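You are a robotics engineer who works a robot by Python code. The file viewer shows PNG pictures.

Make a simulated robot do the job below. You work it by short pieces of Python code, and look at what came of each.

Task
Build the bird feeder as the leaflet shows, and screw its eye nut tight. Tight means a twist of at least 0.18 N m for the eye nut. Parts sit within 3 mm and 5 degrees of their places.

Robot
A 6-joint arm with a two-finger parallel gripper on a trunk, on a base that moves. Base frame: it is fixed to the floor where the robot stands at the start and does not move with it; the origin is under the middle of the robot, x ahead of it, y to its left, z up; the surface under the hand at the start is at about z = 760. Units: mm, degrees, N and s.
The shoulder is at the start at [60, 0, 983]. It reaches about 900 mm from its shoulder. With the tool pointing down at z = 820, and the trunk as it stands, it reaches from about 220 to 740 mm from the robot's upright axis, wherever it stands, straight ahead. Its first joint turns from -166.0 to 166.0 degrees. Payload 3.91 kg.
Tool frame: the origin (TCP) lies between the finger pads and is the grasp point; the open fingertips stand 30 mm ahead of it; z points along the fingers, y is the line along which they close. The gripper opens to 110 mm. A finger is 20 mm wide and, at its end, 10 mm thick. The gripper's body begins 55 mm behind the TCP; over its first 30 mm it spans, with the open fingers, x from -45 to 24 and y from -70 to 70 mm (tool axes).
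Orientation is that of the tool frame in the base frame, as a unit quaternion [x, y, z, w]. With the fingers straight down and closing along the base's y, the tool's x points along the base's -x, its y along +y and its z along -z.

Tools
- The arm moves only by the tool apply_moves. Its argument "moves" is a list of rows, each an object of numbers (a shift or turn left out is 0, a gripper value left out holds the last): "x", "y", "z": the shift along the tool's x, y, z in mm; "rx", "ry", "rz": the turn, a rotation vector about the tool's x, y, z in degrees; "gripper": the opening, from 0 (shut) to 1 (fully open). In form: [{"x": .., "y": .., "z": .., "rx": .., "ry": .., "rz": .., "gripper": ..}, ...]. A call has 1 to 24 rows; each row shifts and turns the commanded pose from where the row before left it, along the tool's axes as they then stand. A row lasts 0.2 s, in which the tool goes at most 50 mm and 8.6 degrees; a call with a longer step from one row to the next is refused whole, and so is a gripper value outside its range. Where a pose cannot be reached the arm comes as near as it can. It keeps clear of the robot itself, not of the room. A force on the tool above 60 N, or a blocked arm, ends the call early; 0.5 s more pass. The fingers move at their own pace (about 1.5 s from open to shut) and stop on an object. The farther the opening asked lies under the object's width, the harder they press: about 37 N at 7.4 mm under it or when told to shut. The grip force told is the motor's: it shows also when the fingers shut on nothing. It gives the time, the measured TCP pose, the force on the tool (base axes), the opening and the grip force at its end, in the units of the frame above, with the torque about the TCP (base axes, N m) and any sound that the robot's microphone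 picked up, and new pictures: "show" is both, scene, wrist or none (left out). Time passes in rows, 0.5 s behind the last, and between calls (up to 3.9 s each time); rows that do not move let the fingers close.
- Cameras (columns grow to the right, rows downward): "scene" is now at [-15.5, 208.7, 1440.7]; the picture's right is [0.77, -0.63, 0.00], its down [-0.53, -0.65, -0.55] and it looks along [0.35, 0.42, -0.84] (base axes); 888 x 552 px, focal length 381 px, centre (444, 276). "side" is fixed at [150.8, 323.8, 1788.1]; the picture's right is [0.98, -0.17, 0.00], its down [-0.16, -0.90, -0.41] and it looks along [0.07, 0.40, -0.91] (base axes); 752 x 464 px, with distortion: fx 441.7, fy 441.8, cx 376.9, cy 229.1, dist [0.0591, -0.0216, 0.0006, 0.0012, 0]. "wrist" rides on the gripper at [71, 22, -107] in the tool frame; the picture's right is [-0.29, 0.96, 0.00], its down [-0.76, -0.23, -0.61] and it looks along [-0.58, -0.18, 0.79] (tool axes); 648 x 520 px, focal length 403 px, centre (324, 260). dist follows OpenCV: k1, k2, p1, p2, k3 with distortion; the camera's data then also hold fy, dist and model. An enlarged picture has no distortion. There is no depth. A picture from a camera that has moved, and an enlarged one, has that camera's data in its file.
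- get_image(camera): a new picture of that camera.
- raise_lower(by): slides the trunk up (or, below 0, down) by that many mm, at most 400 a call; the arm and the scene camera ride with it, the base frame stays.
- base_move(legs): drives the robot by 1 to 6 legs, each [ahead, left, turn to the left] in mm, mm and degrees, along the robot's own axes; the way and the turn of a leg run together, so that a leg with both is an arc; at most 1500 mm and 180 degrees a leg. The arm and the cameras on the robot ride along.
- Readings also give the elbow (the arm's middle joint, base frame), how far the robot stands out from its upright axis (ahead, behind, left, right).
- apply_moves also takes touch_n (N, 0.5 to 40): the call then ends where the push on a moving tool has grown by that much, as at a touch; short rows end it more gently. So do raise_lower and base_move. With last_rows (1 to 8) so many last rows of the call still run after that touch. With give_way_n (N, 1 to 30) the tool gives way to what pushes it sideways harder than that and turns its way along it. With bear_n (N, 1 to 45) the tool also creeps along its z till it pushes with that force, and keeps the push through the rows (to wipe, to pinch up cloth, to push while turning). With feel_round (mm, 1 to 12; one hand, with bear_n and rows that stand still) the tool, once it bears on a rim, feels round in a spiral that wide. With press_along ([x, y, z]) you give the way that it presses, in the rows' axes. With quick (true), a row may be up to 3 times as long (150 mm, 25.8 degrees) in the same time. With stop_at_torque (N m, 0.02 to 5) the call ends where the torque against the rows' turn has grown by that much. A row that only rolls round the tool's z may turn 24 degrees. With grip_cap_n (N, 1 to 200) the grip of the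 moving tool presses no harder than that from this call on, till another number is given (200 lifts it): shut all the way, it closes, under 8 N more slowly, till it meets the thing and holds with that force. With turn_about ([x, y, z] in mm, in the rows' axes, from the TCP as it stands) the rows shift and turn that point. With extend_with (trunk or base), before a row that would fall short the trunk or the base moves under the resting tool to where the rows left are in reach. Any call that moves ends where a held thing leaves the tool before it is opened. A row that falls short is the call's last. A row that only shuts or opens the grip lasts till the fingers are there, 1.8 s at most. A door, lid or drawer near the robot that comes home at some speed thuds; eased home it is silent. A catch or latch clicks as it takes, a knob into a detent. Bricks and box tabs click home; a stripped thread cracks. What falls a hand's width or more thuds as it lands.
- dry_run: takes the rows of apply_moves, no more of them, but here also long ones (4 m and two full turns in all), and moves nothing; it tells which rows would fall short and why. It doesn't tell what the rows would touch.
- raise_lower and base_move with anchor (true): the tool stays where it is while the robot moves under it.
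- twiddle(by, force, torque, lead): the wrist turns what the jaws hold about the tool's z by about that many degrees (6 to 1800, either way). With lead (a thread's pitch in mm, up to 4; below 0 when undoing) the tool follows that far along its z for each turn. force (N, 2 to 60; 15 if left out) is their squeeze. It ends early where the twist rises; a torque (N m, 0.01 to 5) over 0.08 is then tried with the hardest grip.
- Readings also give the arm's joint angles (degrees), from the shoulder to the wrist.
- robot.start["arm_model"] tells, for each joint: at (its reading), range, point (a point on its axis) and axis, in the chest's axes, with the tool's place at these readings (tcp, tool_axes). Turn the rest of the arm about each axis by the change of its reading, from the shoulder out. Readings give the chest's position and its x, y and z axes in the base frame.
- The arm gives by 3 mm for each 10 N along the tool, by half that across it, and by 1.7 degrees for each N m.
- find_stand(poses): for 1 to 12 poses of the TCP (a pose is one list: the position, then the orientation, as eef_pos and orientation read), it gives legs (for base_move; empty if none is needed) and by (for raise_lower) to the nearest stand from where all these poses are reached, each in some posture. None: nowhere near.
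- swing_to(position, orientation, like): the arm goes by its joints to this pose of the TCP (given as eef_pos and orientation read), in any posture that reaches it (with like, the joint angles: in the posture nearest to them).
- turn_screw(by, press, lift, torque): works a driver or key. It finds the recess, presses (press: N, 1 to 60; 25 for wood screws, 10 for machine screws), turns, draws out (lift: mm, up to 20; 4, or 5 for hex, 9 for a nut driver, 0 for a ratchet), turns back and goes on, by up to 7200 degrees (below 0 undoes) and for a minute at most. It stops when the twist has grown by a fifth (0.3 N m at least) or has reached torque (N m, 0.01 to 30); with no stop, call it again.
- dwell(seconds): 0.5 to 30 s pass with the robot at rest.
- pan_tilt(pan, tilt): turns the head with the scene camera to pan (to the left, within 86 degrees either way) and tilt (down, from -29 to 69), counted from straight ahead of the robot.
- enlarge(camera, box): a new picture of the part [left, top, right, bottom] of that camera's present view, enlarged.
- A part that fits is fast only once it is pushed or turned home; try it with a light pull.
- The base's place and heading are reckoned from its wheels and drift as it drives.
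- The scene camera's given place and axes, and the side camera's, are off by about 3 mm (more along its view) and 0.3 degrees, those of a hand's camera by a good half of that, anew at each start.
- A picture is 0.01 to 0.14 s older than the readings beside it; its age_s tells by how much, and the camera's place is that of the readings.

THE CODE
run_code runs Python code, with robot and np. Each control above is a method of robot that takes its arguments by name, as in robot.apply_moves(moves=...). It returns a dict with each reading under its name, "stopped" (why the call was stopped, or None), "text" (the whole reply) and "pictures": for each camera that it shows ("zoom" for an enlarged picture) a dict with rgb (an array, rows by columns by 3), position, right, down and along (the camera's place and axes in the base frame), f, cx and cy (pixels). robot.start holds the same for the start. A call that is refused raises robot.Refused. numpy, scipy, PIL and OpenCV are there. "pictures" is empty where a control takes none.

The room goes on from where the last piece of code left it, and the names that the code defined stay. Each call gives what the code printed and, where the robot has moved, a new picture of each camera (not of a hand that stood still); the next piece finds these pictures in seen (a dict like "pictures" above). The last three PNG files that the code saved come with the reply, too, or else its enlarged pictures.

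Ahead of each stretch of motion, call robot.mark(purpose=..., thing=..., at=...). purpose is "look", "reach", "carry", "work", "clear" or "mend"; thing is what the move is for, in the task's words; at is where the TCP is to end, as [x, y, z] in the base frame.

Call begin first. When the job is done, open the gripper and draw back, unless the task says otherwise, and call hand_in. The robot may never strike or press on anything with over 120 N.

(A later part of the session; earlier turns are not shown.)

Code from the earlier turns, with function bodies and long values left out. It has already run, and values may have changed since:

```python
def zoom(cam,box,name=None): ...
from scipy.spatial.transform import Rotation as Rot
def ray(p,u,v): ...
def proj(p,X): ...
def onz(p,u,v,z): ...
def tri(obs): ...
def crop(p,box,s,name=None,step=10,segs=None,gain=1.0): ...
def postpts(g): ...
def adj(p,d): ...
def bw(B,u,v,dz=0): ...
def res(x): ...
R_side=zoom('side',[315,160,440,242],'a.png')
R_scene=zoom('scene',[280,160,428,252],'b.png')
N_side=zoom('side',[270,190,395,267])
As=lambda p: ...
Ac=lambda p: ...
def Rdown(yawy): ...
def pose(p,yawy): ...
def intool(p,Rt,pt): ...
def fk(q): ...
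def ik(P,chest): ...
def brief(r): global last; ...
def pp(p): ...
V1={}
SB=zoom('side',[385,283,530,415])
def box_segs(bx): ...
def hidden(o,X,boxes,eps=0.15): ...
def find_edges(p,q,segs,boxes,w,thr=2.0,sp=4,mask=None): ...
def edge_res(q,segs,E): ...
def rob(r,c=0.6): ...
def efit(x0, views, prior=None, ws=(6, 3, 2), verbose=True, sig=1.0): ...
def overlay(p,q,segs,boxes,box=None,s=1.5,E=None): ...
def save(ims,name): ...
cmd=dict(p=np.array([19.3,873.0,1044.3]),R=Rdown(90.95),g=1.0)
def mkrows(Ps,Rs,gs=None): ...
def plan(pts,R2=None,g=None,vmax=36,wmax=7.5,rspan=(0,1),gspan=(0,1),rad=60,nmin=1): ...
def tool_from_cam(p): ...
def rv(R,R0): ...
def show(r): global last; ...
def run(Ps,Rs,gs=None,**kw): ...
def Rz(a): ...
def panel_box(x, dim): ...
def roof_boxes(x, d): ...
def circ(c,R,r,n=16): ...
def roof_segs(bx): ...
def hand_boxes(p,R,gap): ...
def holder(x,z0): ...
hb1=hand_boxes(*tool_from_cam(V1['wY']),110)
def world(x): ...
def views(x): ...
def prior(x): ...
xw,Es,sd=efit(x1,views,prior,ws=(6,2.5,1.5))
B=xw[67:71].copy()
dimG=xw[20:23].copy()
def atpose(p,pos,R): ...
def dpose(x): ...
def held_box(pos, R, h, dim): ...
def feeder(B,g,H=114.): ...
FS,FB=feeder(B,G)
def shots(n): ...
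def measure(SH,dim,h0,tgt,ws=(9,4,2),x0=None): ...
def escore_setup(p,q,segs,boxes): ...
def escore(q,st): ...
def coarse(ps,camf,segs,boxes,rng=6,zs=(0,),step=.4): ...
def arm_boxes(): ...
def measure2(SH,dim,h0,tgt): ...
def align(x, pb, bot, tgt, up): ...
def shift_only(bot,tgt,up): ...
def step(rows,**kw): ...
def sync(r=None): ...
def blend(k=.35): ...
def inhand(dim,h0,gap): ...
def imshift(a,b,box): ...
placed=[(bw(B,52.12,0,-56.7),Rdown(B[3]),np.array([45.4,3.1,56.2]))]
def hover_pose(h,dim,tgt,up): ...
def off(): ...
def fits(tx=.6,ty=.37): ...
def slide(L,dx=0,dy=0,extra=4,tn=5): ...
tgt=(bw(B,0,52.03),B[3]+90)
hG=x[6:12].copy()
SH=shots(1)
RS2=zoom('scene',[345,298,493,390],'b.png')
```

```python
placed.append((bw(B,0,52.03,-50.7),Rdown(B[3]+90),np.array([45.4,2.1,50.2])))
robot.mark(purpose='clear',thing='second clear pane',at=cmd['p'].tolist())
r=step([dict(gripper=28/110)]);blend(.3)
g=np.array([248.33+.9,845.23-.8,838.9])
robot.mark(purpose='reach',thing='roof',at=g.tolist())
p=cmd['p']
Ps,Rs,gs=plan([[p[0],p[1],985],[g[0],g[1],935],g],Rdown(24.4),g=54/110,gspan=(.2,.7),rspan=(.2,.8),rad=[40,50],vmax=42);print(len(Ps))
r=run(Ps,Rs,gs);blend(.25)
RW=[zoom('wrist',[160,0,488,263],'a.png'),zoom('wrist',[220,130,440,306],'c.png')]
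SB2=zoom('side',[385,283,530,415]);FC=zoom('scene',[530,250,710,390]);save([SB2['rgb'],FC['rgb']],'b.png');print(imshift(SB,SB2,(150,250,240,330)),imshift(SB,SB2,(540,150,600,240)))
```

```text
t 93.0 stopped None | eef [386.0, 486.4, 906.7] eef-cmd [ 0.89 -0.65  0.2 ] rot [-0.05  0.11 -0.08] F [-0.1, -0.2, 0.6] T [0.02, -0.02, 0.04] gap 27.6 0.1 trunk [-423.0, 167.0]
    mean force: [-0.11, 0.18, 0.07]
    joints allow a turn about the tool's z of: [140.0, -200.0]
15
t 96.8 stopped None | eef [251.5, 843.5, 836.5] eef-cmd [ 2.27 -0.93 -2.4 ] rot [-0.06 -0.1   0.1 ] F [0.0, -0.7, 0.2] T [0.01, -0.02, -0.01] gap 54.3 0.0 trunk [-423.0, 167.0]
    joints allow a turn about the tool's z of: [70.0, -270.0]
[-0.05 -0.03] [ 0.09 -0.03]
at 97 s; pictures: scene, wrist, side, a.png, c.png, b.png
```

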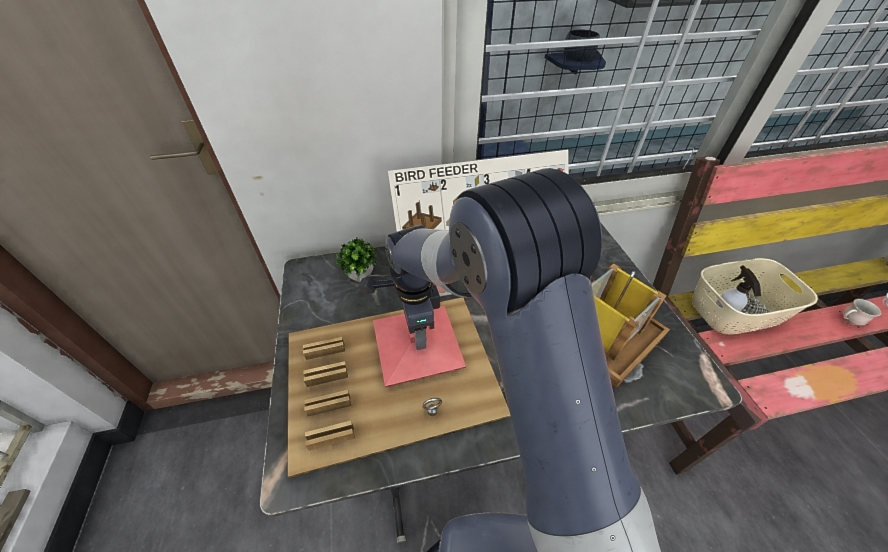

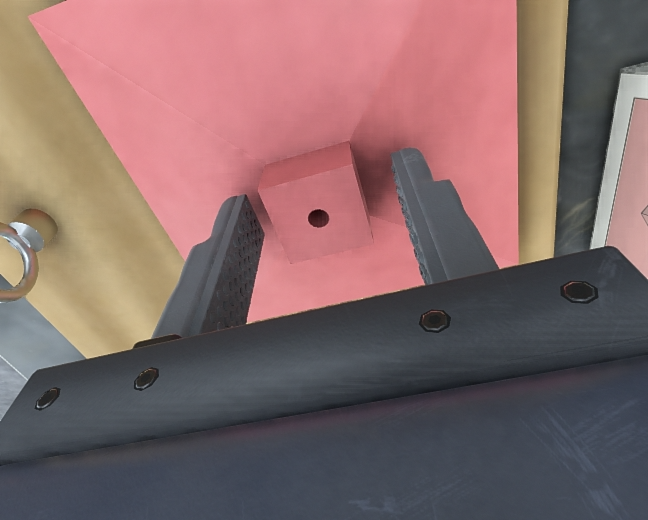

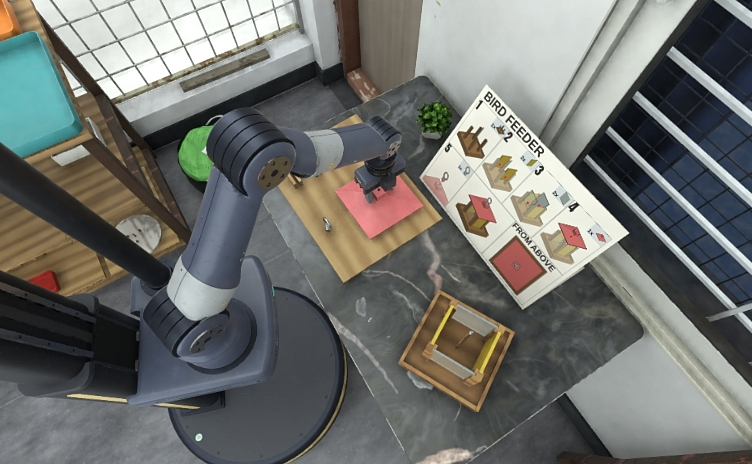

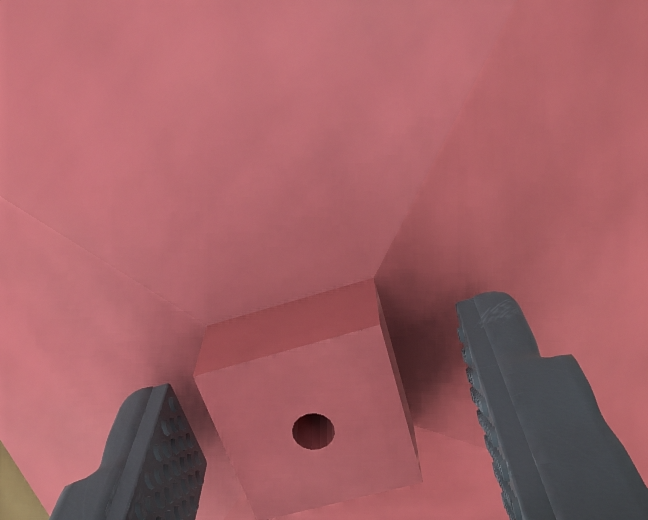

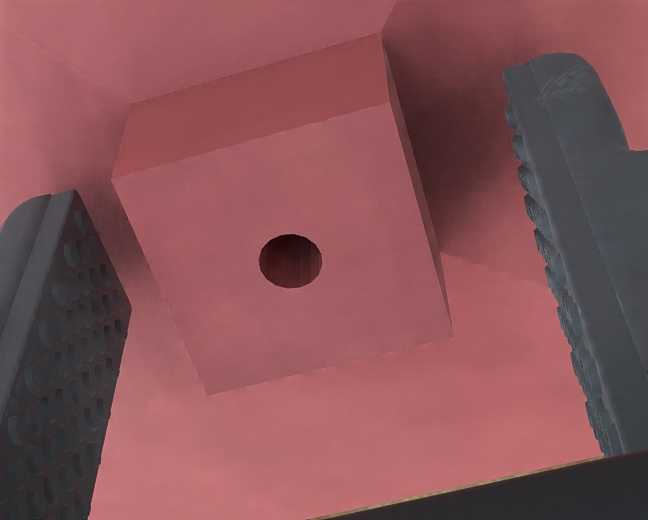

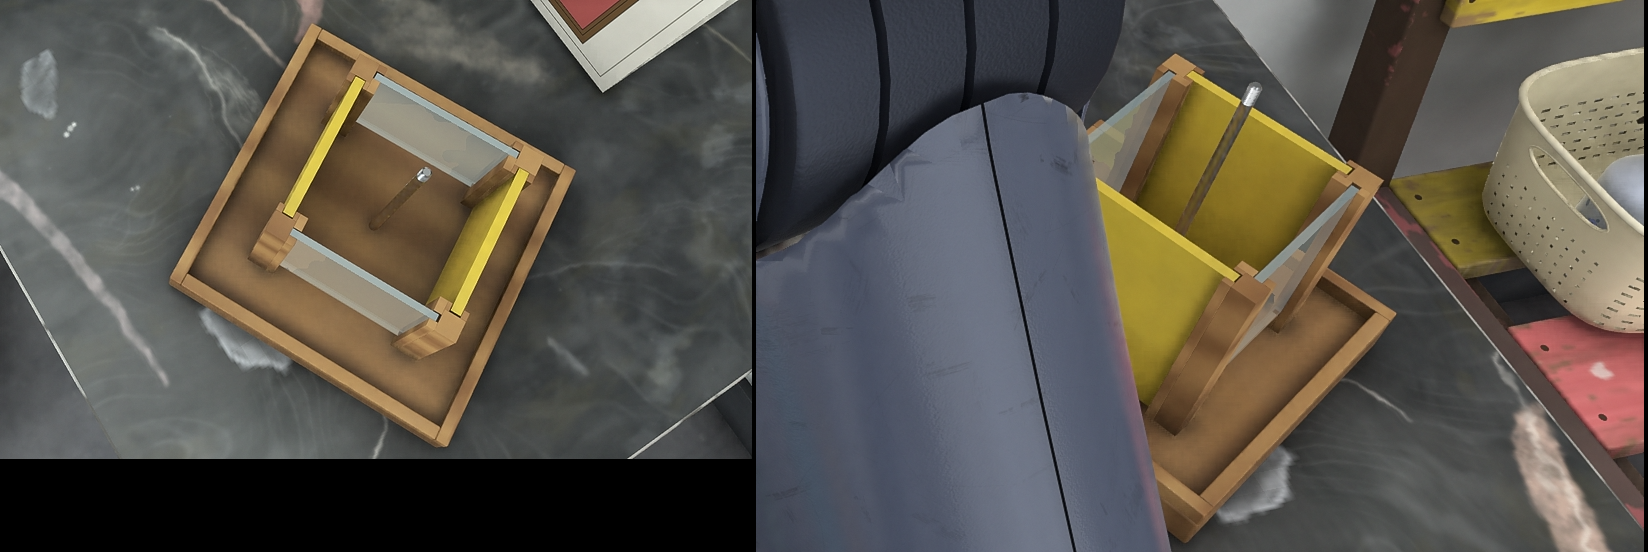

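```python
RW+=[zoom('wrist',[0,0,300,240]),zoom('wrist',[340,0,648,247])]
NW=zoom('wrist',[0,195,140,307])
def roof_model(c,R,d): # R: z up
    bx=[(c-R[:,2]*9,R,np.array([d[0]/2,d[0]/2,9])),(c-R[:,2]*(d[2]+d[3]/2),R,np.array([d[1]/2,d[1]/2,d[3]/2]))]
    return roof_segs(bx)+circ(c,R,d[4]/2,12),bx
FLIP=np.diag([-1.,1,-1])
def roof_held(pos,R,h): return pos+R@np.array(h[:3]),R@Rot.from_rotvec(np.radians(h[3:6])).as_matrix()@FLIP
pos,R=cmd['p'].copy(),cmd['R'].copy();hb=hand_boxes(pos,R,54.3)
w=atpose(RW[1],np.zeros(3),np.eye(3))
for z in(11,12,13): print([onz(w,*uv,z) for uv in[(290.5,261),(111,180),(388,102),(453,337),(208,395)]])
c0=np.array([248.33,845.23,823.92]);R0=Rz(24.4)
def vs(x):
    d=x[:5];S,Bx=roof_model(c0,R0,d);o=[(p,adj(p,x[11+6*i:17+6*i]),S,Bx+(hb1 if i==3 else [])) for i,p in enumerate([R_side,R_scene,RS2,V1['wR']])]
    S,Bx=roof_model(*roof_held(pos,R,x[5:11]),d);return o+[(p,atpose(p,pos,R),S,Bx+hb) for p in RW[1:]]
hc=onz(w,290.5,261,12.3)
m=np.r_[32.07,164.27,45.07,4,6.9,hc,0,0,0,xw[31:37],xw[37:43],xw[55:61],xw[43:49]];sgm=np.r_[.1,.1,.5,.5,.5,[2]*3,[1]*3,np.tile([2,2,2,.2,.2,.2],4)]
xr,Es,sd=efit(m,vs,lambda x:(x-m)/sgm,ws=(4,3,2,1.5));print(xr[:5],xr[5:11],sd[:11],xr[11:].reshape(-1,6),sep='\n')
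v=vs(xr);save([overlay(*v[2],s=1),overlay(*v[4],s=1)],'a.png');save([overlay(*v[5],s=1),overlay(*v[6],s=1),NW['rgb']],'b.png')
```

```text
[array([ 2.51, -1.09, 11.  ]), array([ 18.33, -17.06,  11.  ]), array([18.36, 14.74, 11.  ]), array([-13.59,  14.68,  11.  ]), array([-13.39, -17.01,  11.  ])]
[array([ 1.92, -1.28, 12.  ]), array([ 17.88, -17.39,  12.  ]), array([17.91, 14.68, 12.  ]), array([-14.31,  14.62,  12.  ]), array([-14.11, -17.34,  12.  ])]
[array([ 1.34, -1.48, 13.  ]), array([ 17.44, -17.72,  13.  ]), array([17.46, 14.62, 13.  ]), array([-15.03,  14.55,  13.  ]), array([-14.83, -17.67,  13.  ])]
[(430, 0.06), (460, 0.07), (469, 0.05), (283, 0.07), (324, 0.1), (105, 0.09), (104, 0.13)]
[ 32.08 164.27  45.05   5.     7.59]
[ 2.16 -1.19 11.42 -0.05  0.02  0.18]
[0.03 0.09 0.07 0.06 0.05 0.05 0.02 0.09 0.02 0.06 0.03]
[[ 0.37 -4.55 -1.86 -0.11  0.07 -0.09]
 [ 2.24 -7.4   1.88 -0.19 -0.25  0.  ]
 [ 0.23 -1.92  1.74 -0.32 -0.08 -0.07]
 [ 0.07  0.23  0.26 -0.06  0.06 -0.02]]
at 97 s; pictures: a.png, b.png
```

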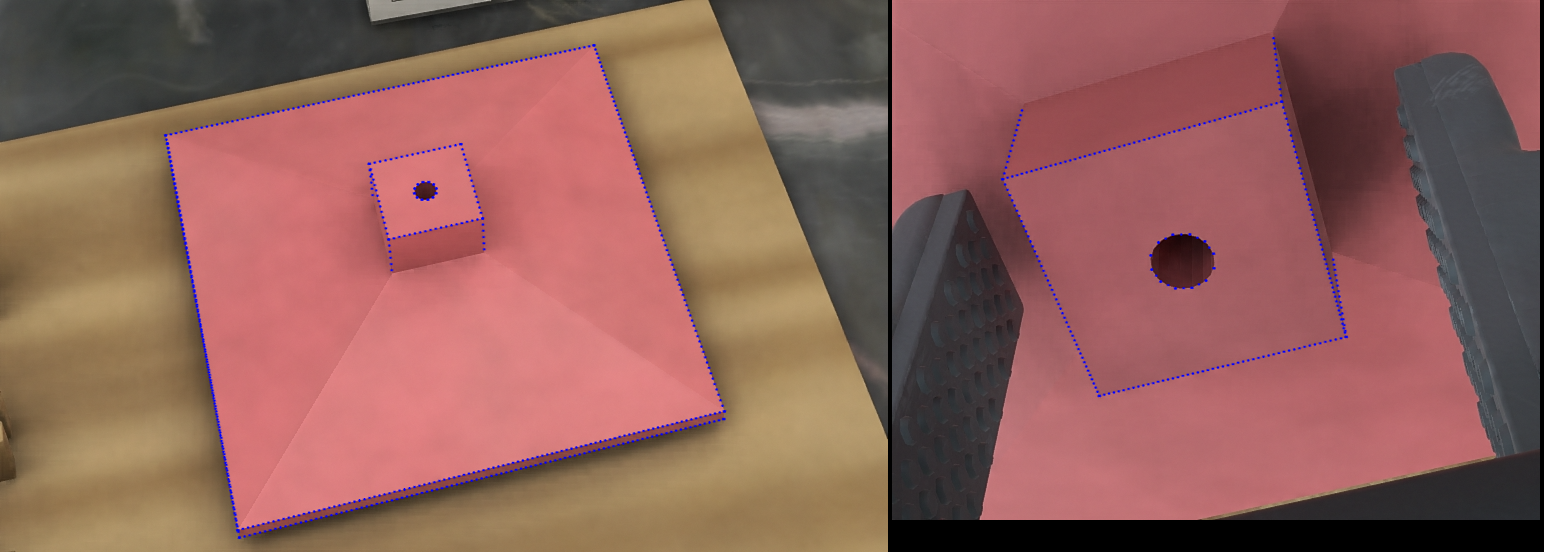

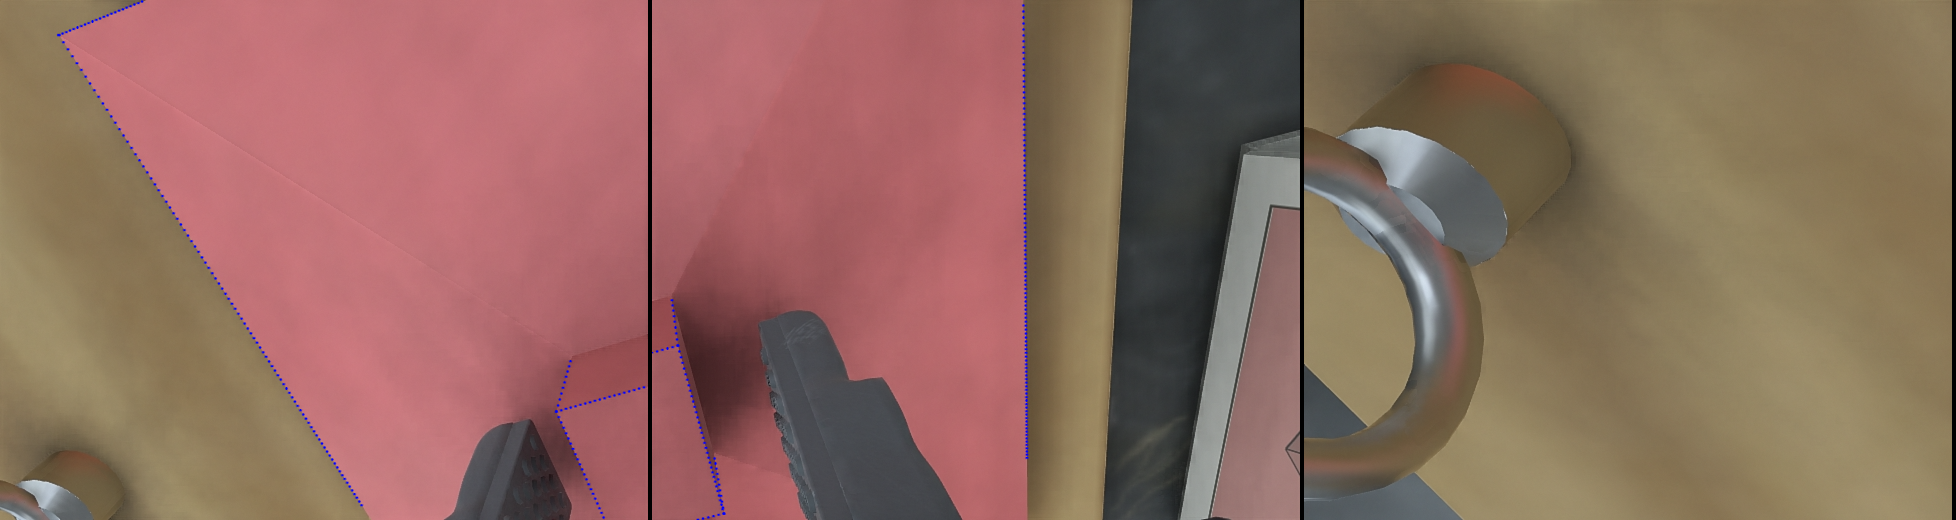

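```python
dR=xr[:5].copy();pos_at_roof=(c0-Rdown(24.4)@Rot.from_rotvec(np.radians(xr[8:11])).as_matrix().T@xr[5:8],Rdown(24.4)@Rot.from_rotvec(np.radians(xr[8:11])).as_matrix().T)
r=step([dict(x=1.8,y=-.9,z=-1.5,gripper=42/110),dict(gripper=0)]);blend(.2)
assert 28<r['finger_gap']<33
def roof_inhand(h0):
    ps=[zoom('wrist',[220,130,440,306]),zoom('wrist',[0,0,300,240]),zoom('wrist',[340,0,648,247])];pos,R=cmd['p'],cmd['R'];hb=hand_boxes(pos,R,31)
    def vs(h):
        S,Bx=roof_model(*roof_held(pos,R,h),dR);return [(p,atpose(p,pos,R),S,Bx+hb) for p in ps]
    h0=np.array(h0,float);v=vs(h0);m=h0+np.r_[coarse(ps,lambda p,d:atpose(p,pos-R@d,R),v[0][2],v[0][3],rng=2,zs=(-1.5,-.75,0,.75,1.5)),0,0,0]
    h,_,_=efit(m,vs,lambda h:(h-m)/np.array([2,2,2,1,1,1]),ws=(6,3,2));print('roof in hand',h);return h
hR=roof_inhand([.3,-.2,12.9,0,0,.1])
RT=Rdown(B[3]+90)@Rot.from_rotvec(np.radians(hR[3:])).as_matrix().T
foff=np.array([.2,.3,-.6])
T=np.array([B[0],B[1],954.3+55.3+4.5])+foff-RT@hR[:3]
robot.mark(purpose='carry',thing='roof',at=(T-[0,0,70]).tolist())
p=cmd['p'];Ps,Rs,gs=plan([[p[0],p[1],960],[p[0]*.35+T[0]*.65,p[1]*.35+T[1]*.65,T[2]+30],[T[0],T[1],T[2]+30],T],RT,rspan=(.2,.8),rad=[70,80,25],vmax=34);print(len(Ps))
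r=run(Ps,Rs)
```

```text
t 97.5 stopped None | eef [249.4, 845.0, 836.8] eef-cmd [ 1.17 -0.46 -3.  ] rot [-0.18  0.15  0.23] F [-1.0, 0.2, 0.3] T [0.04, 0.04, 0.0] gap 31.5 36.9 trunk [-423.0, 167.0]
    joints allow a turn about the tool's z of: [70.0, -270.0]
[(198, 0.11), (84, 0.1), (63, 0.17)]
roof in hand [ 0.84 -0.23 12.95 -0.18  0.08  0.13]
20
t 102.4 stopped None | eef [351.9, 446.4, 1026.5] eef-cmd [-1.09 -0.03  0.05] rot [-0.14  0.06 -0.22] F [-0.5, -0.1, -1.8] T [0.0, -0.01, 0.0] gap 31.8 37.2 trunk [-423.0, 167.0]
    joints allow a turn about the tool's z of: [140.0, -200.0]
at 102 s; pictures: scene, wrist, side, 216_zoom.png, 217_zoom.png, 218_zoom.png
```

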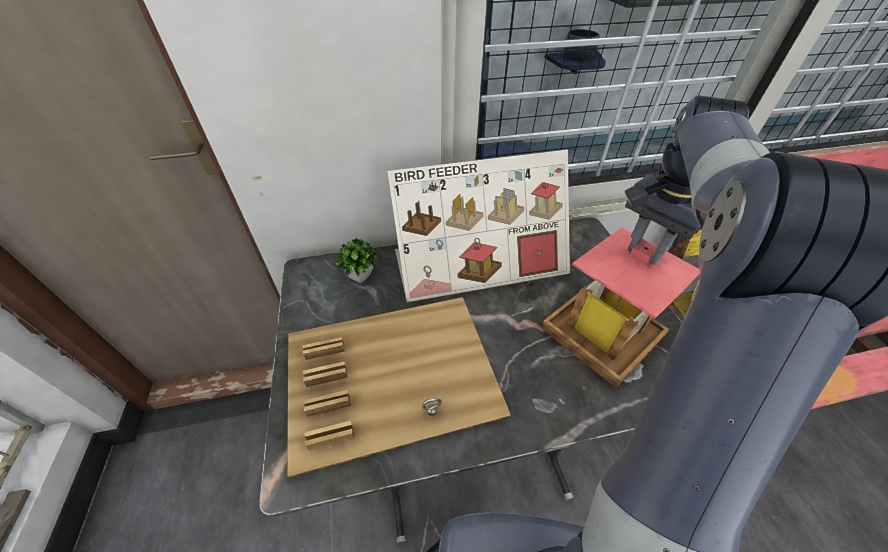

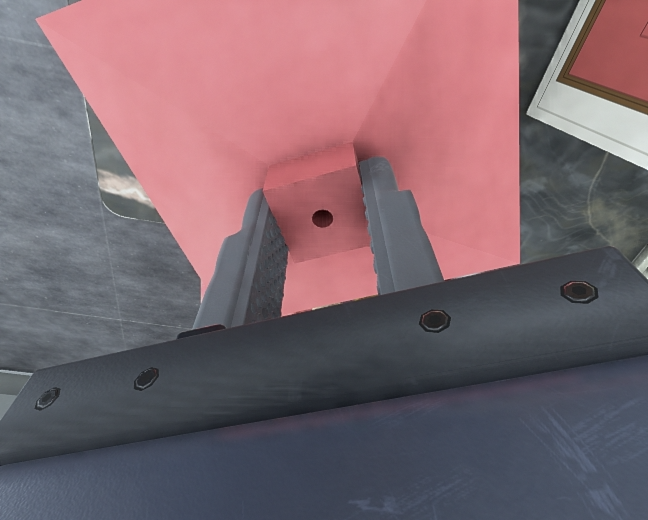

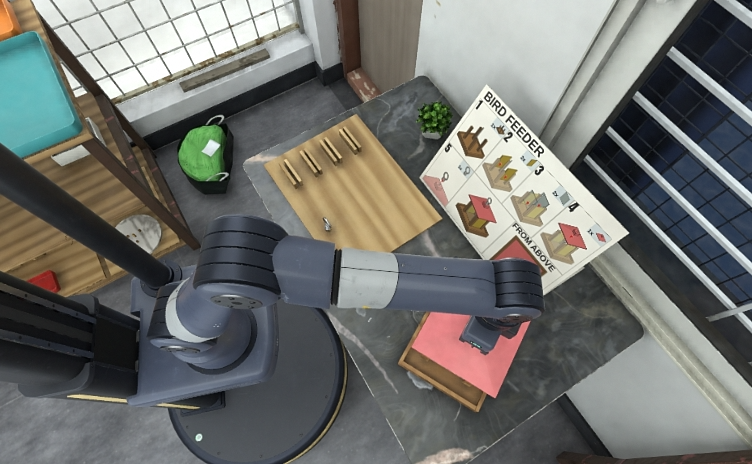

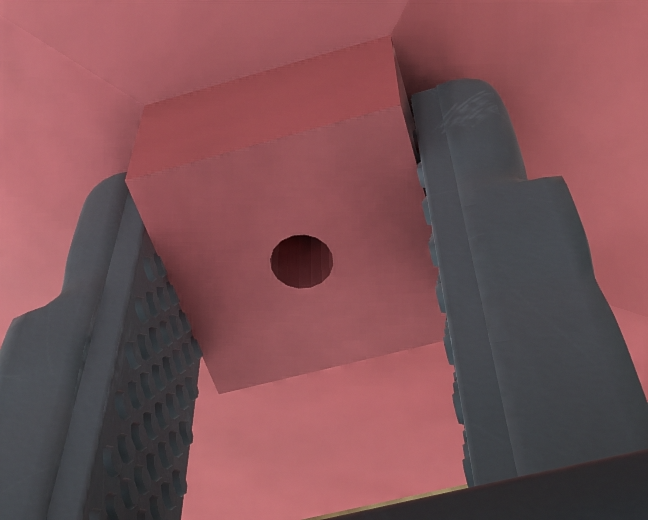

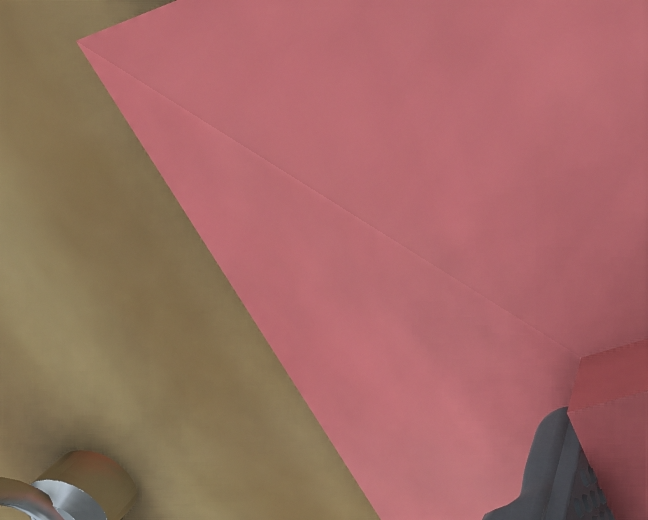

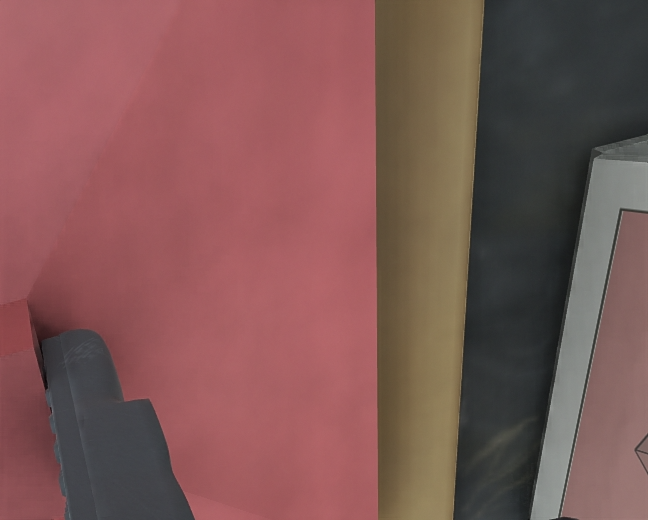

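```python
def tray_model(B,t): # outer half, inner half, rim top (rel. post top)
    S=[]
    for a in t[:2]:
        P=[bw(B,su*a,sv*a,t[2]) for su,sv in[(-1,-1),(1,-1),(1,1),(-1,1)]];S+=list(zip(P,P[1:]+P[:1]))
    return S
def loc(X): d=X-B[:3];return Rz(-B[3])@d
Dside=np.array([-.1,-4.6,-2.4,-.1,.05,-.12]);Dscene=np.array([.4,-1.8,1.9,-.32,-.07,-.09])
print(loc(tri([(adj(SB2,Dside),446,447),(adj(FC,Dscene),1396-756,315)])[0]),loc(tri([(adj(SB2,Dside),169,279),(adj(FC,Dscene),1199-756,520)])[0]),loc(onz(adj(SB2,Dside),189,277,790)),loc(onz(adj(SB2,Dside),311,23,790)))
RSH=[('scene',zoom('scene',[560,220,708,312])),('scene',zoom('scene',[535,290,683,382])),('side',zoom('side',[385,283,540,415])),('wrist',zoom('wrist',[220,130,440,306])),('wrist',zoom('wrist',[0,0,300,240])),('wrist',zoom('wrist',[340,0,648,247]))]
def roof_measure(RSH,tr0,d0=np.zeros(3)):
    ab=arm_boxes()
    def vs(x):
        pos,R=dpose(x[:6]);S,Bx=roof_model(*roof_held(pos,R,x[6:12]),dR);TS=tray_model(B,x[24:27]);hb=hand_boxes(pos,R,32)
        o=[(p,atpose(p,pos,R),S,Bx+hb) if c=='wrist' else (p,adj(p,x[12:18] if c=='side' else x[18:24]),S+FS+TS,Bx+hb+ab+FB+placed) for c,p in RSH]
        return o+[(SB2,adj(SB2,x[12:18]),FS+TS,FB+placed),(SB,adj(SB,x[12:18]),FS+TS,FB)]
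    m=np.r_[d0,np.zeros(3),hR,Dside,Dscene,tr0];sgm=np.r_[[1.5]*3,[.4]*3,1,.5,1,.5,.5,.5,[.7]*3,[.05]*3,[.8]*3,[.07]*3,1,1,1]
    x,Es,sd=efit(m,vs,lambda x:(x-m)/sgm,ws=(7,4,2,1.5),sig=.5)
    c,Rr=roof_held(*dpose(x[:6]),x[6:12]);low=c-Rr[:,2]*55.3
    print('tool-cmd',x[:6],'held',x[6:12],'cams',x[12:24],'tray',x[24:]);Rt_=Rdown(B[3]+90)
    print('hole bottom off rod top (tool axes)',Rt_.T@(low-[B[0],B[1],954.3]),'knob top',Rt_.T@(c-[B[0],B[1],954.3]),'rot',Rt_.T@rv(Rr@FLIP,Rt_))
    v=vs(x);save([overlay(*v[0],s=1),overlay(*v[2],s=1)],'a.png');save([overlay(*v[1],s=1),overlay(*v[-2],s=1)],'b.png');return x,low
x,low=roof_measure(RSH,[95,89,-104])
```

```text
[  94.56  -95.34 -106.61] [ -95.04  -94.63 -110.67] [ -84.86  -88.89 -103.88] [ -95.14   93.96 -103.88]
[(522, 0.15), (830, 0.19), (351, 0.1), (201, 0.1), (84, 0.1), (63, 0.19), (725, 0.13), (811, 0.11)]
tool-cmd [-1.6  -0.56 -0.98 -0.16  0.09 -0.2 ] held [ 0.8  -0.18 12.94 -0.17  0.1   0.13] cams [ 0.55 -4.58 -1.91 -0.1   0.09 -0.09  0.45 -2.04  2.38 -0.31 -0.03 -0.07] tray [  95.1    87.28 -105.7 ]
hole bottom off rod top (tool axes) [ 0.82 -1.29 -2.92] knob top [  0.84  -1.11 -58.22] rot [ 0.19 -0.02  0.2 ]
at 102 s; pictures: a.png, b.png
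```

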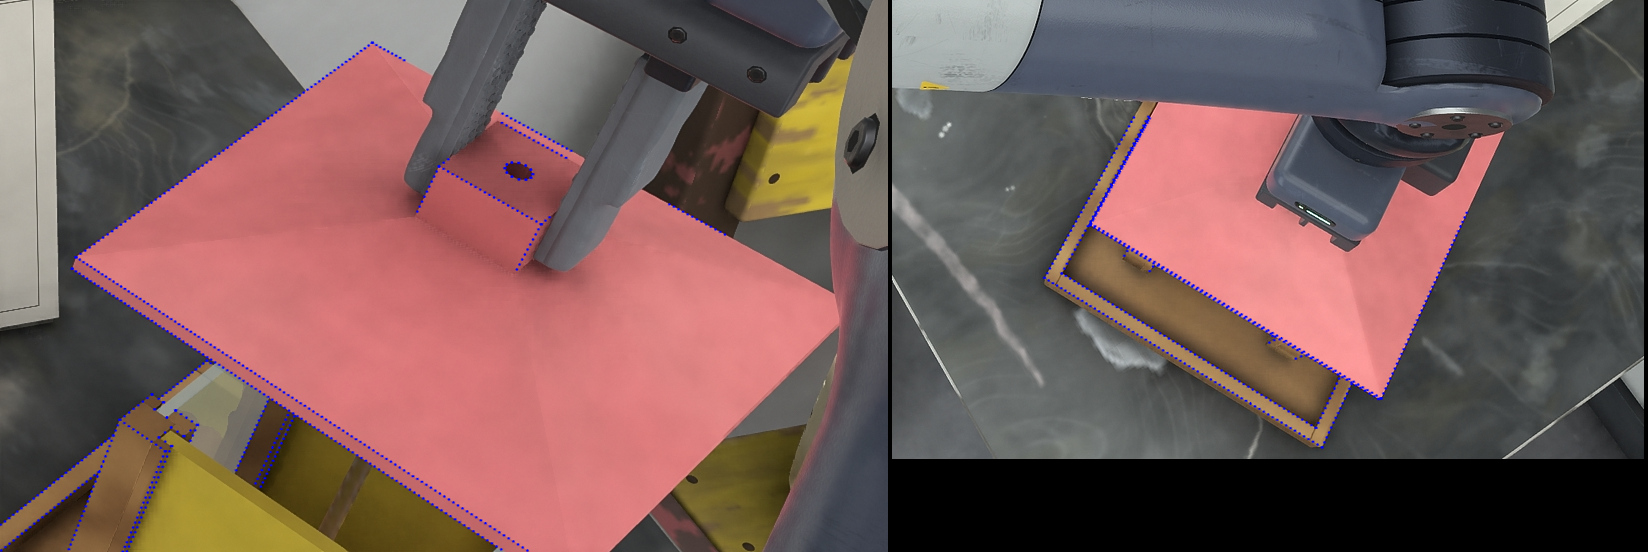

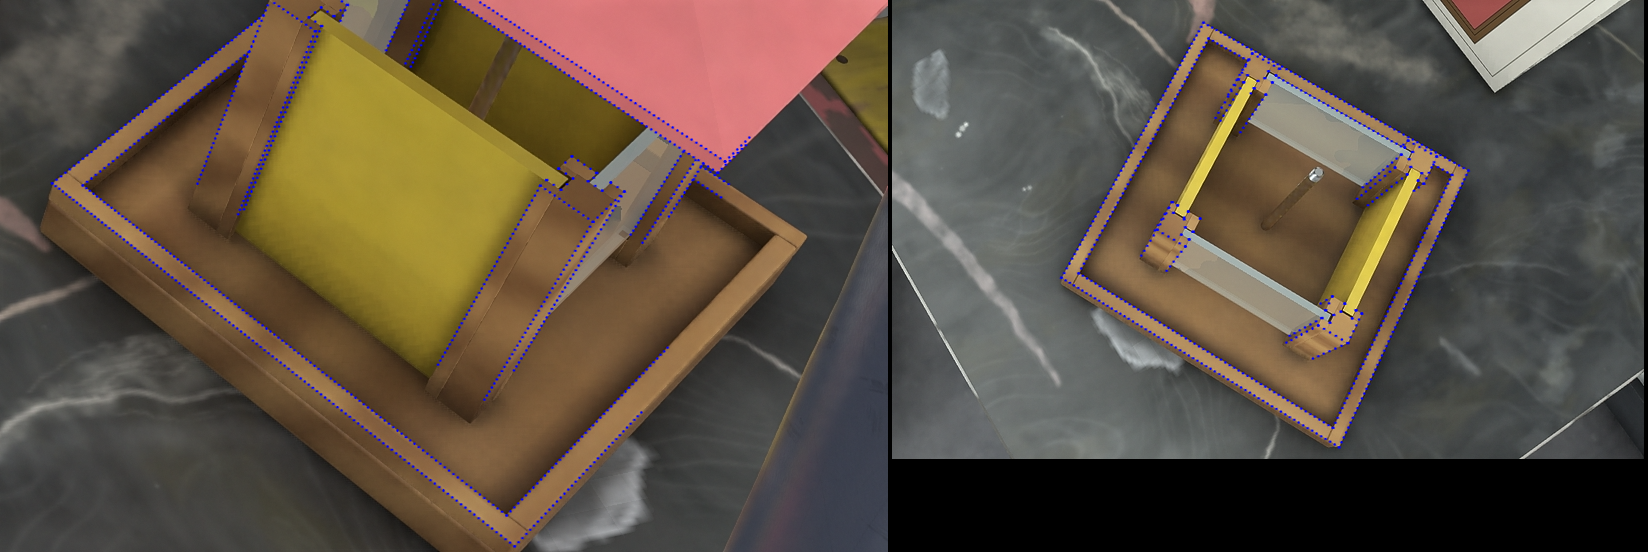

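```python
TR=x[24:27].copy();hR=x[6:12].copy();Dside=x[12:18].copy()
rows=[dict(x=-.8,y=1.2,z=.8),dict(z=2),dict(z=3),dict(z=3),dict(z=3.5)]+[dict(z=13.2,y=.03)]*4+[dict(z=1.4)]*6
r=step(rows,touch_n=5);cmd['p']=cmd['p']+cmd['R'][:,2]*(cmd['p'][2]-r['eef_pos'][2])
RSH=[('scene',zoom('scene',[548,240,696,332])),('scene',zoom('scene',[535,290,683,382])),('side',zoom('side',[385,283,540,415])),('wrist',zoom('wrist',[220,130,440,306],'c.png')),('wrist',zoom('wrist',[0,0,300,240])),('wrist',zoom('wrist',[340,0,648,247]))]
x,low=roof_measure(RSH,TR,np.array([-1.2,-.4,0]))
```

```text
t 107.2 stopped stopped in row 15: the force on the tool changed by as much as was asked; the commanded pose now lies on the row's line, as far along as the tool got | eef [354.3, 444.9, 957.8] eef-cmd [-0.08 -1.77  4.85] rot [-0.03  0.02 -0.22] F [1.1, -1.5, -0.6] T [-0.02, -0.05, -0.04] gap 31.8 37.3 trunk [-423.0, 167.0]
    joints allow a turn about the tool's z of: [140.0, -200.0]
    stopped in row 15: the force on the tool changed by as much as was asked; the commanded pose now lies on the row's line, as far along as the tool got
[(449, 0.13), (567, 0.18), (372, 0.11), (191, 0.08), (84, 0.07), (63, 0.17), (728, 0.12), (810, 0.11)]
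tool-cmd [-1.22 -0.75 -0.97 -0.05 -0.01 -0.2 ] held [ 0.8  -0.18 12.93 -0.16  0.13  0.12] cams [ 0.8  -4.82 -2.08 -0.08  0.1  -0.09  0.79 -2.11  2.39 -0.3  -0.01 -0.07] tray [  95.09   87.27 -105.8 ]
hole bottom off rod top (tool axes) [-0.44  0.1  65.7 ] knob top [-0.46  0.14 10.4 ] rot [0.05 0.02 0.19]
at 107 s; pictures: scene, wrist, side, c.png, a.png, b.png
```

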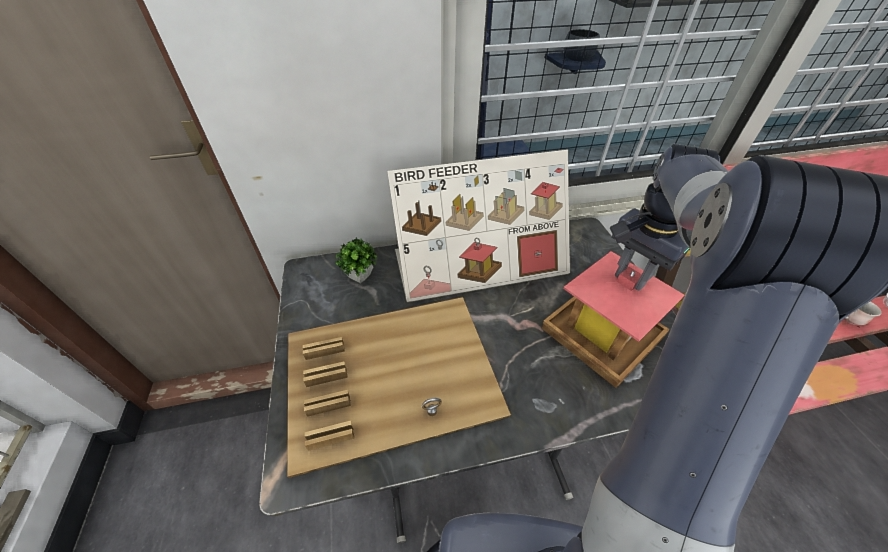

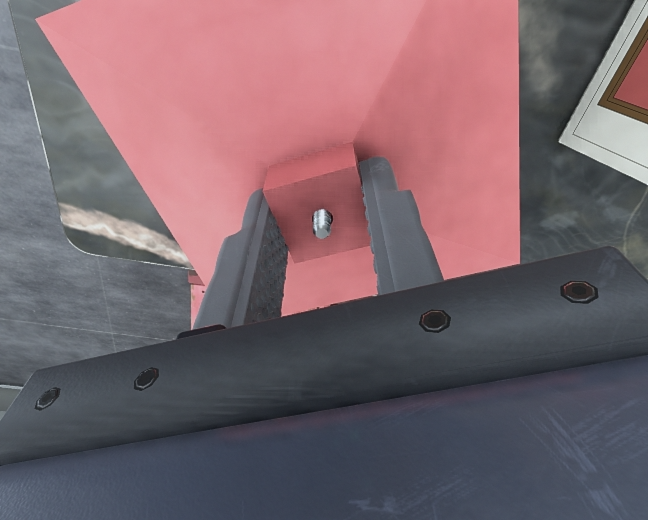

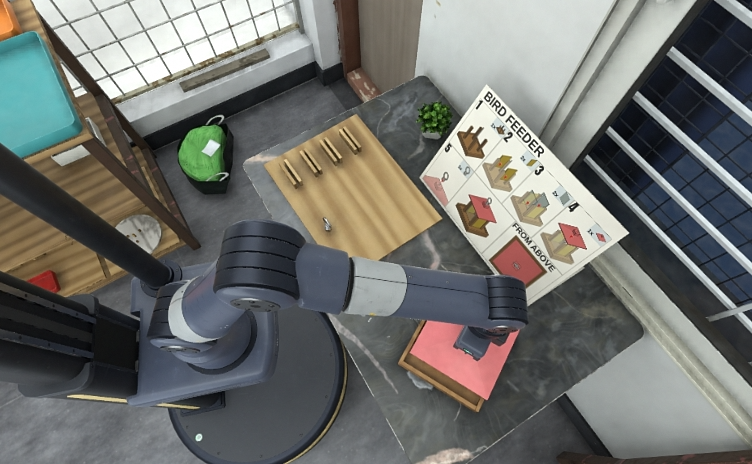

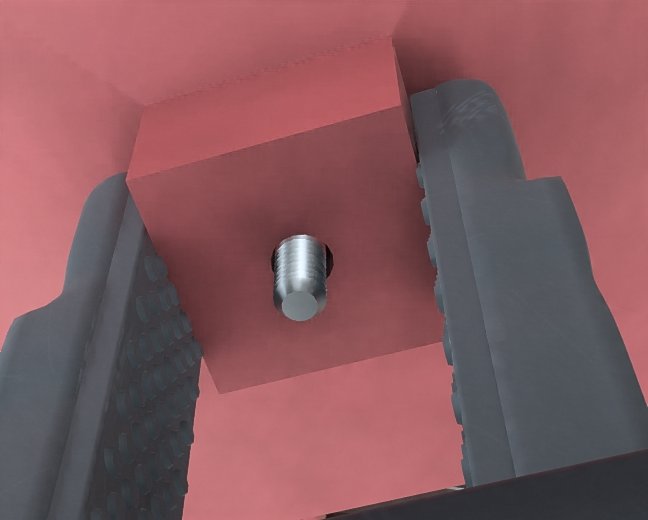

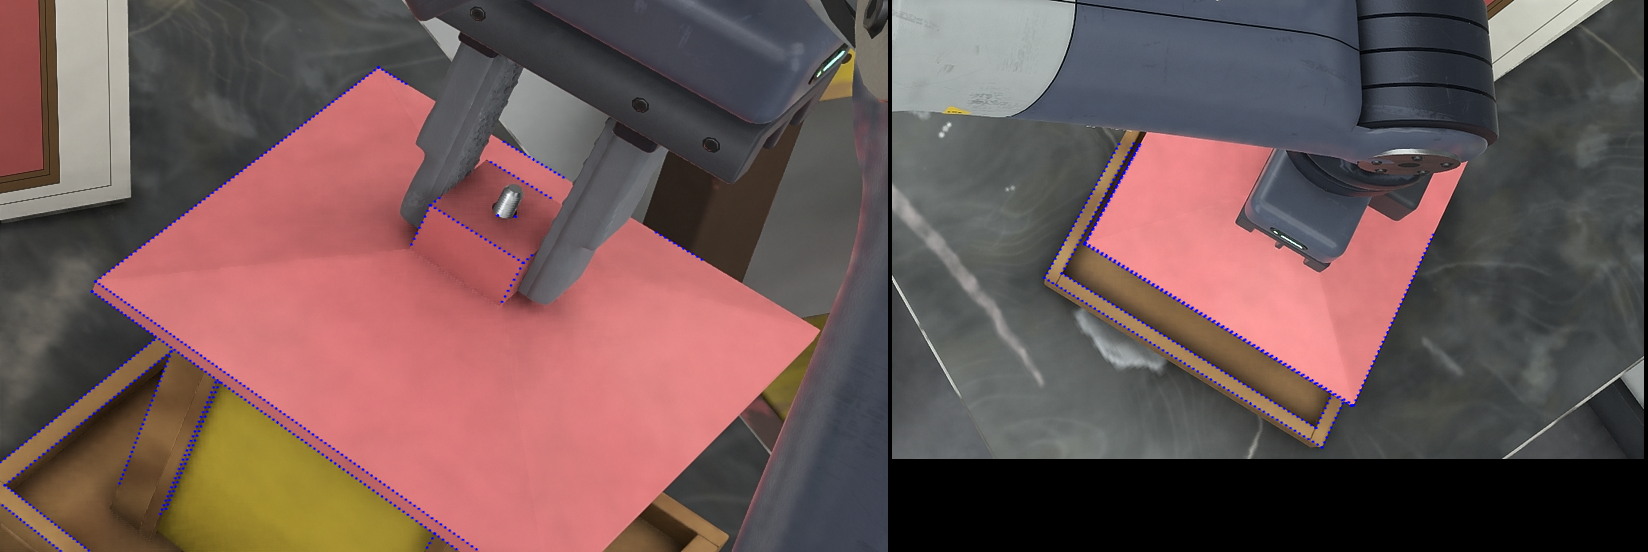

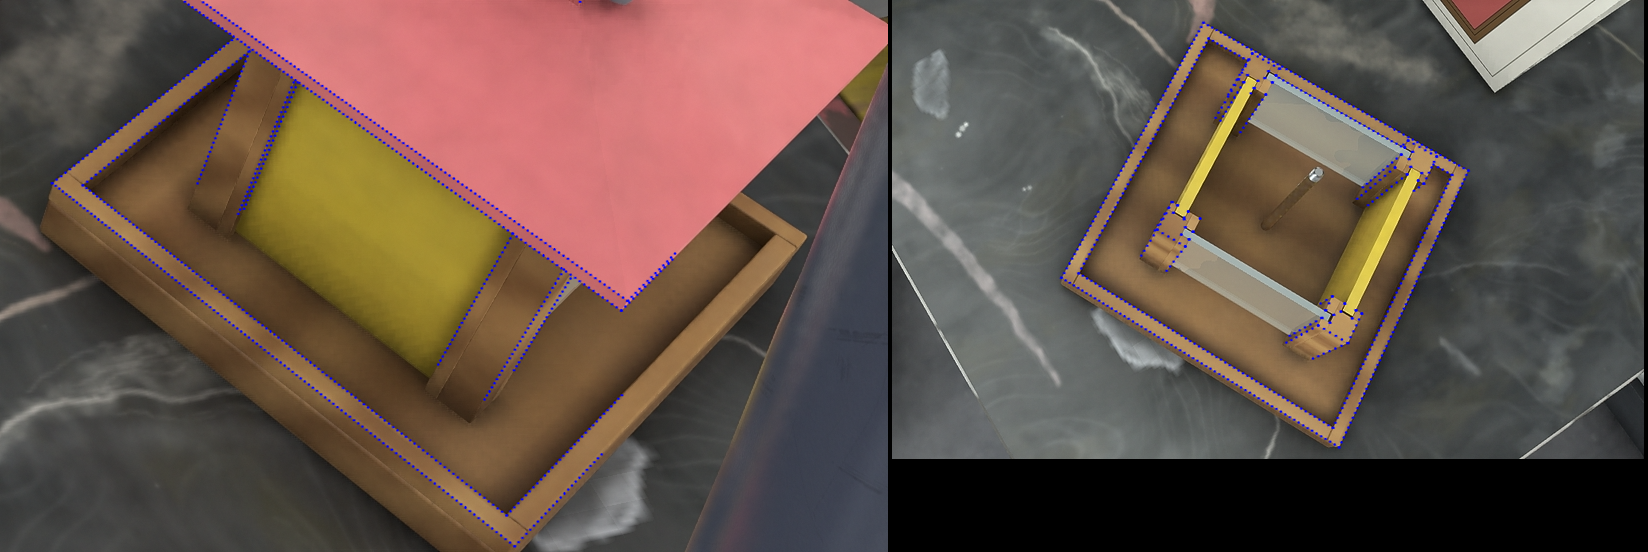

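```python
NS=zoom('scene',[358,362,506,454])
def nut_model(c,R,d,cam): # c: middle of the underside, R: x = ring normal, z up ; d: ring height, ring R, tube r, collar r, collar h
    S=[];cc=c+R[:,2]*d[0];ph=np.radians(np.linspace(-55,235,21))
    for s in(-1,1):
        P=[]
        for f in ph:
            q=cc+d[1]*(np.cos(f)*R[:,1]+np.sin(f)*R[:,2]);t=-np.sin(f)*R[:,1]+np.cos(f)*R[:,2];n=np.cross(t,q-cam);P.append(q+s*d[2]*n/np.linalg.norm(n))
        S+=list(zip(P[:-1],P[1:]))
    v=R.T@(cam-c);a0=np.arctan2(v[1],v[0])
    for hgt,span in((0,85),(d[4],95)):
        P=[c+R@np.array([d[3]*np.cos(a),d[3]*np.sin(a),hgt]) for a in a0+np.radians(np.linspace(-span,span,9))];S+=list(zip(P[:-1],P[1:]))
    da=np.arccos(d[3]/np.hypot(*v[:2]))
    for a in(a0-da,a0+da): S.append(tuple(c+R@np.array([d[3]*np.cos(a),d[3]*np.sin(a),z]) for z in(0,d[4])))
    return S
NV=[(N_side,adj(N_side,xr[11:17])),(R_scene,adj(R_scene,xr[17:23])),(NS,adj(NS,xr[23:29])),(V1['wN'],adj(V1['wN'],xr[29:35])),(NW,atpose(NW,*pos_at_roof))]
def vs(x): return [(p,q,nut_model(x[:3],Rz(x[3]),x[4:],q['position']),[]) for p,q in NV]
m=np.array([109.3,788.3,768.6,20,31.5,16,2.8,9,12])
def nutshow(x):
    ims=[]
    for v in vs(x):
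        u=proj(v[1],x[:3]+[0,0,26])[0];s=36*v[1]['f']/np.linalg.norm(v[1]['position']-x[:3])*1.15
        ims.append(overlay(*v,box=tuple(int(k) for k in(u[0]-s,u[1]-s,u[0]+s,u[1]+s)),s=380/2/s))
    save(ims,'a.png')
best=max((sum(escore(v[1],escore_setup(*v)) for v in vs(np.r_[m[:3],yw,m[4],rr,m[6:]])[:4]),yw,rr) for yw in range(0,45,2) for rr in(14,15,16,17));print(best);m[3],m[5]=best[1:]
xn,Es,sd=efit(m,vs,lambda x:(x-m)/np.array([1,1,.3,5,2,2,1,1,2]),ws=(8,5,3,2));print(xn,sd);nutshow(xn)
```

```text
(np.float64(795.9744723564388), 26, 16)
[(67, 0.33), (100, 0.14), (111, 0.24), (214, 0.32), (285, 0.47)]
[109.51 787.77 766.79  24.41  32.11  16.08   2.94   9.04  12.93] [0.01 0.01 0.04 0.08 0.05 0.02 0.01 0.02 0.04]
at 107 s; pictures: a.png
```

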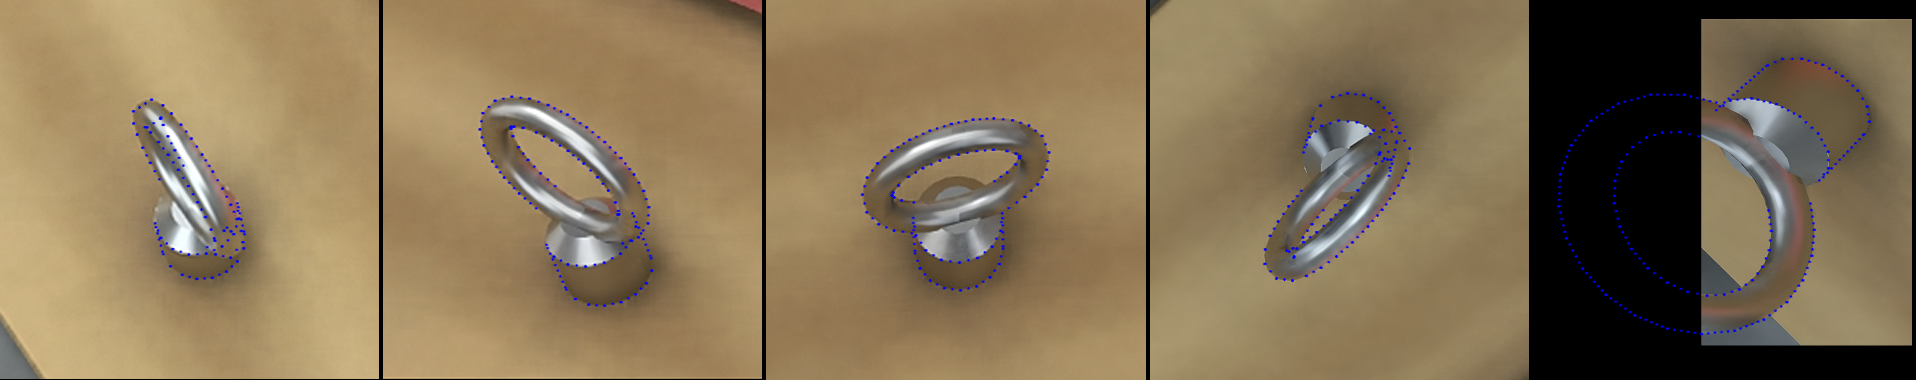

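```python
dN=xn[4:].copy()
robot.mark(purpose='clear',thing='roof',at=cmd['p'].tolist())
r=step([dict(gripper=48/110)]);cmd['p']+=[-.8,-.6,0];cmd['R']=Rot.from_rotvec(np.radians([-.05,0,-.12])).as_matrix()@cmd['R']
g=np.array([109.5,787.8,819.2])
robot.mark(purpose='reach',thing='eye nut',at=[109.5,787.8,815.5])
p=cmd['p']
Ps,Rs,gs=plan([[p[0],p[1],1025],[g[0],g[1],930],g],Rdown(204.4),g=26/110,gspan=(.3,.8),rspan=(.08,.93),rad=[32,60],vmax=42,wmax=8.5);print(len(Ps))
d=robot.dry_run(moves=mkrows(Ps[1::2],Rs[1::2]));print(d['text'])
```

```text
t 107.9 stopped None | eef [354.1, 444.9, 957.6] eef-cmd [-0.29 -1.78 -0.2 ] rot [ 0.01  0.13 -0.22] F [0.8, 0.3, -1.6] T [-0.03, 0.0, 0.01] gap 48.5 0.0 trunk [-423.0, 167.0]
    mean force: [-0.45, 0.16, -0.18]
    joints allow a turn about the tool's z of: [140.0, -200.0]
26
every row is in reach
at 108 s; pictures: scene, wrist, side
```

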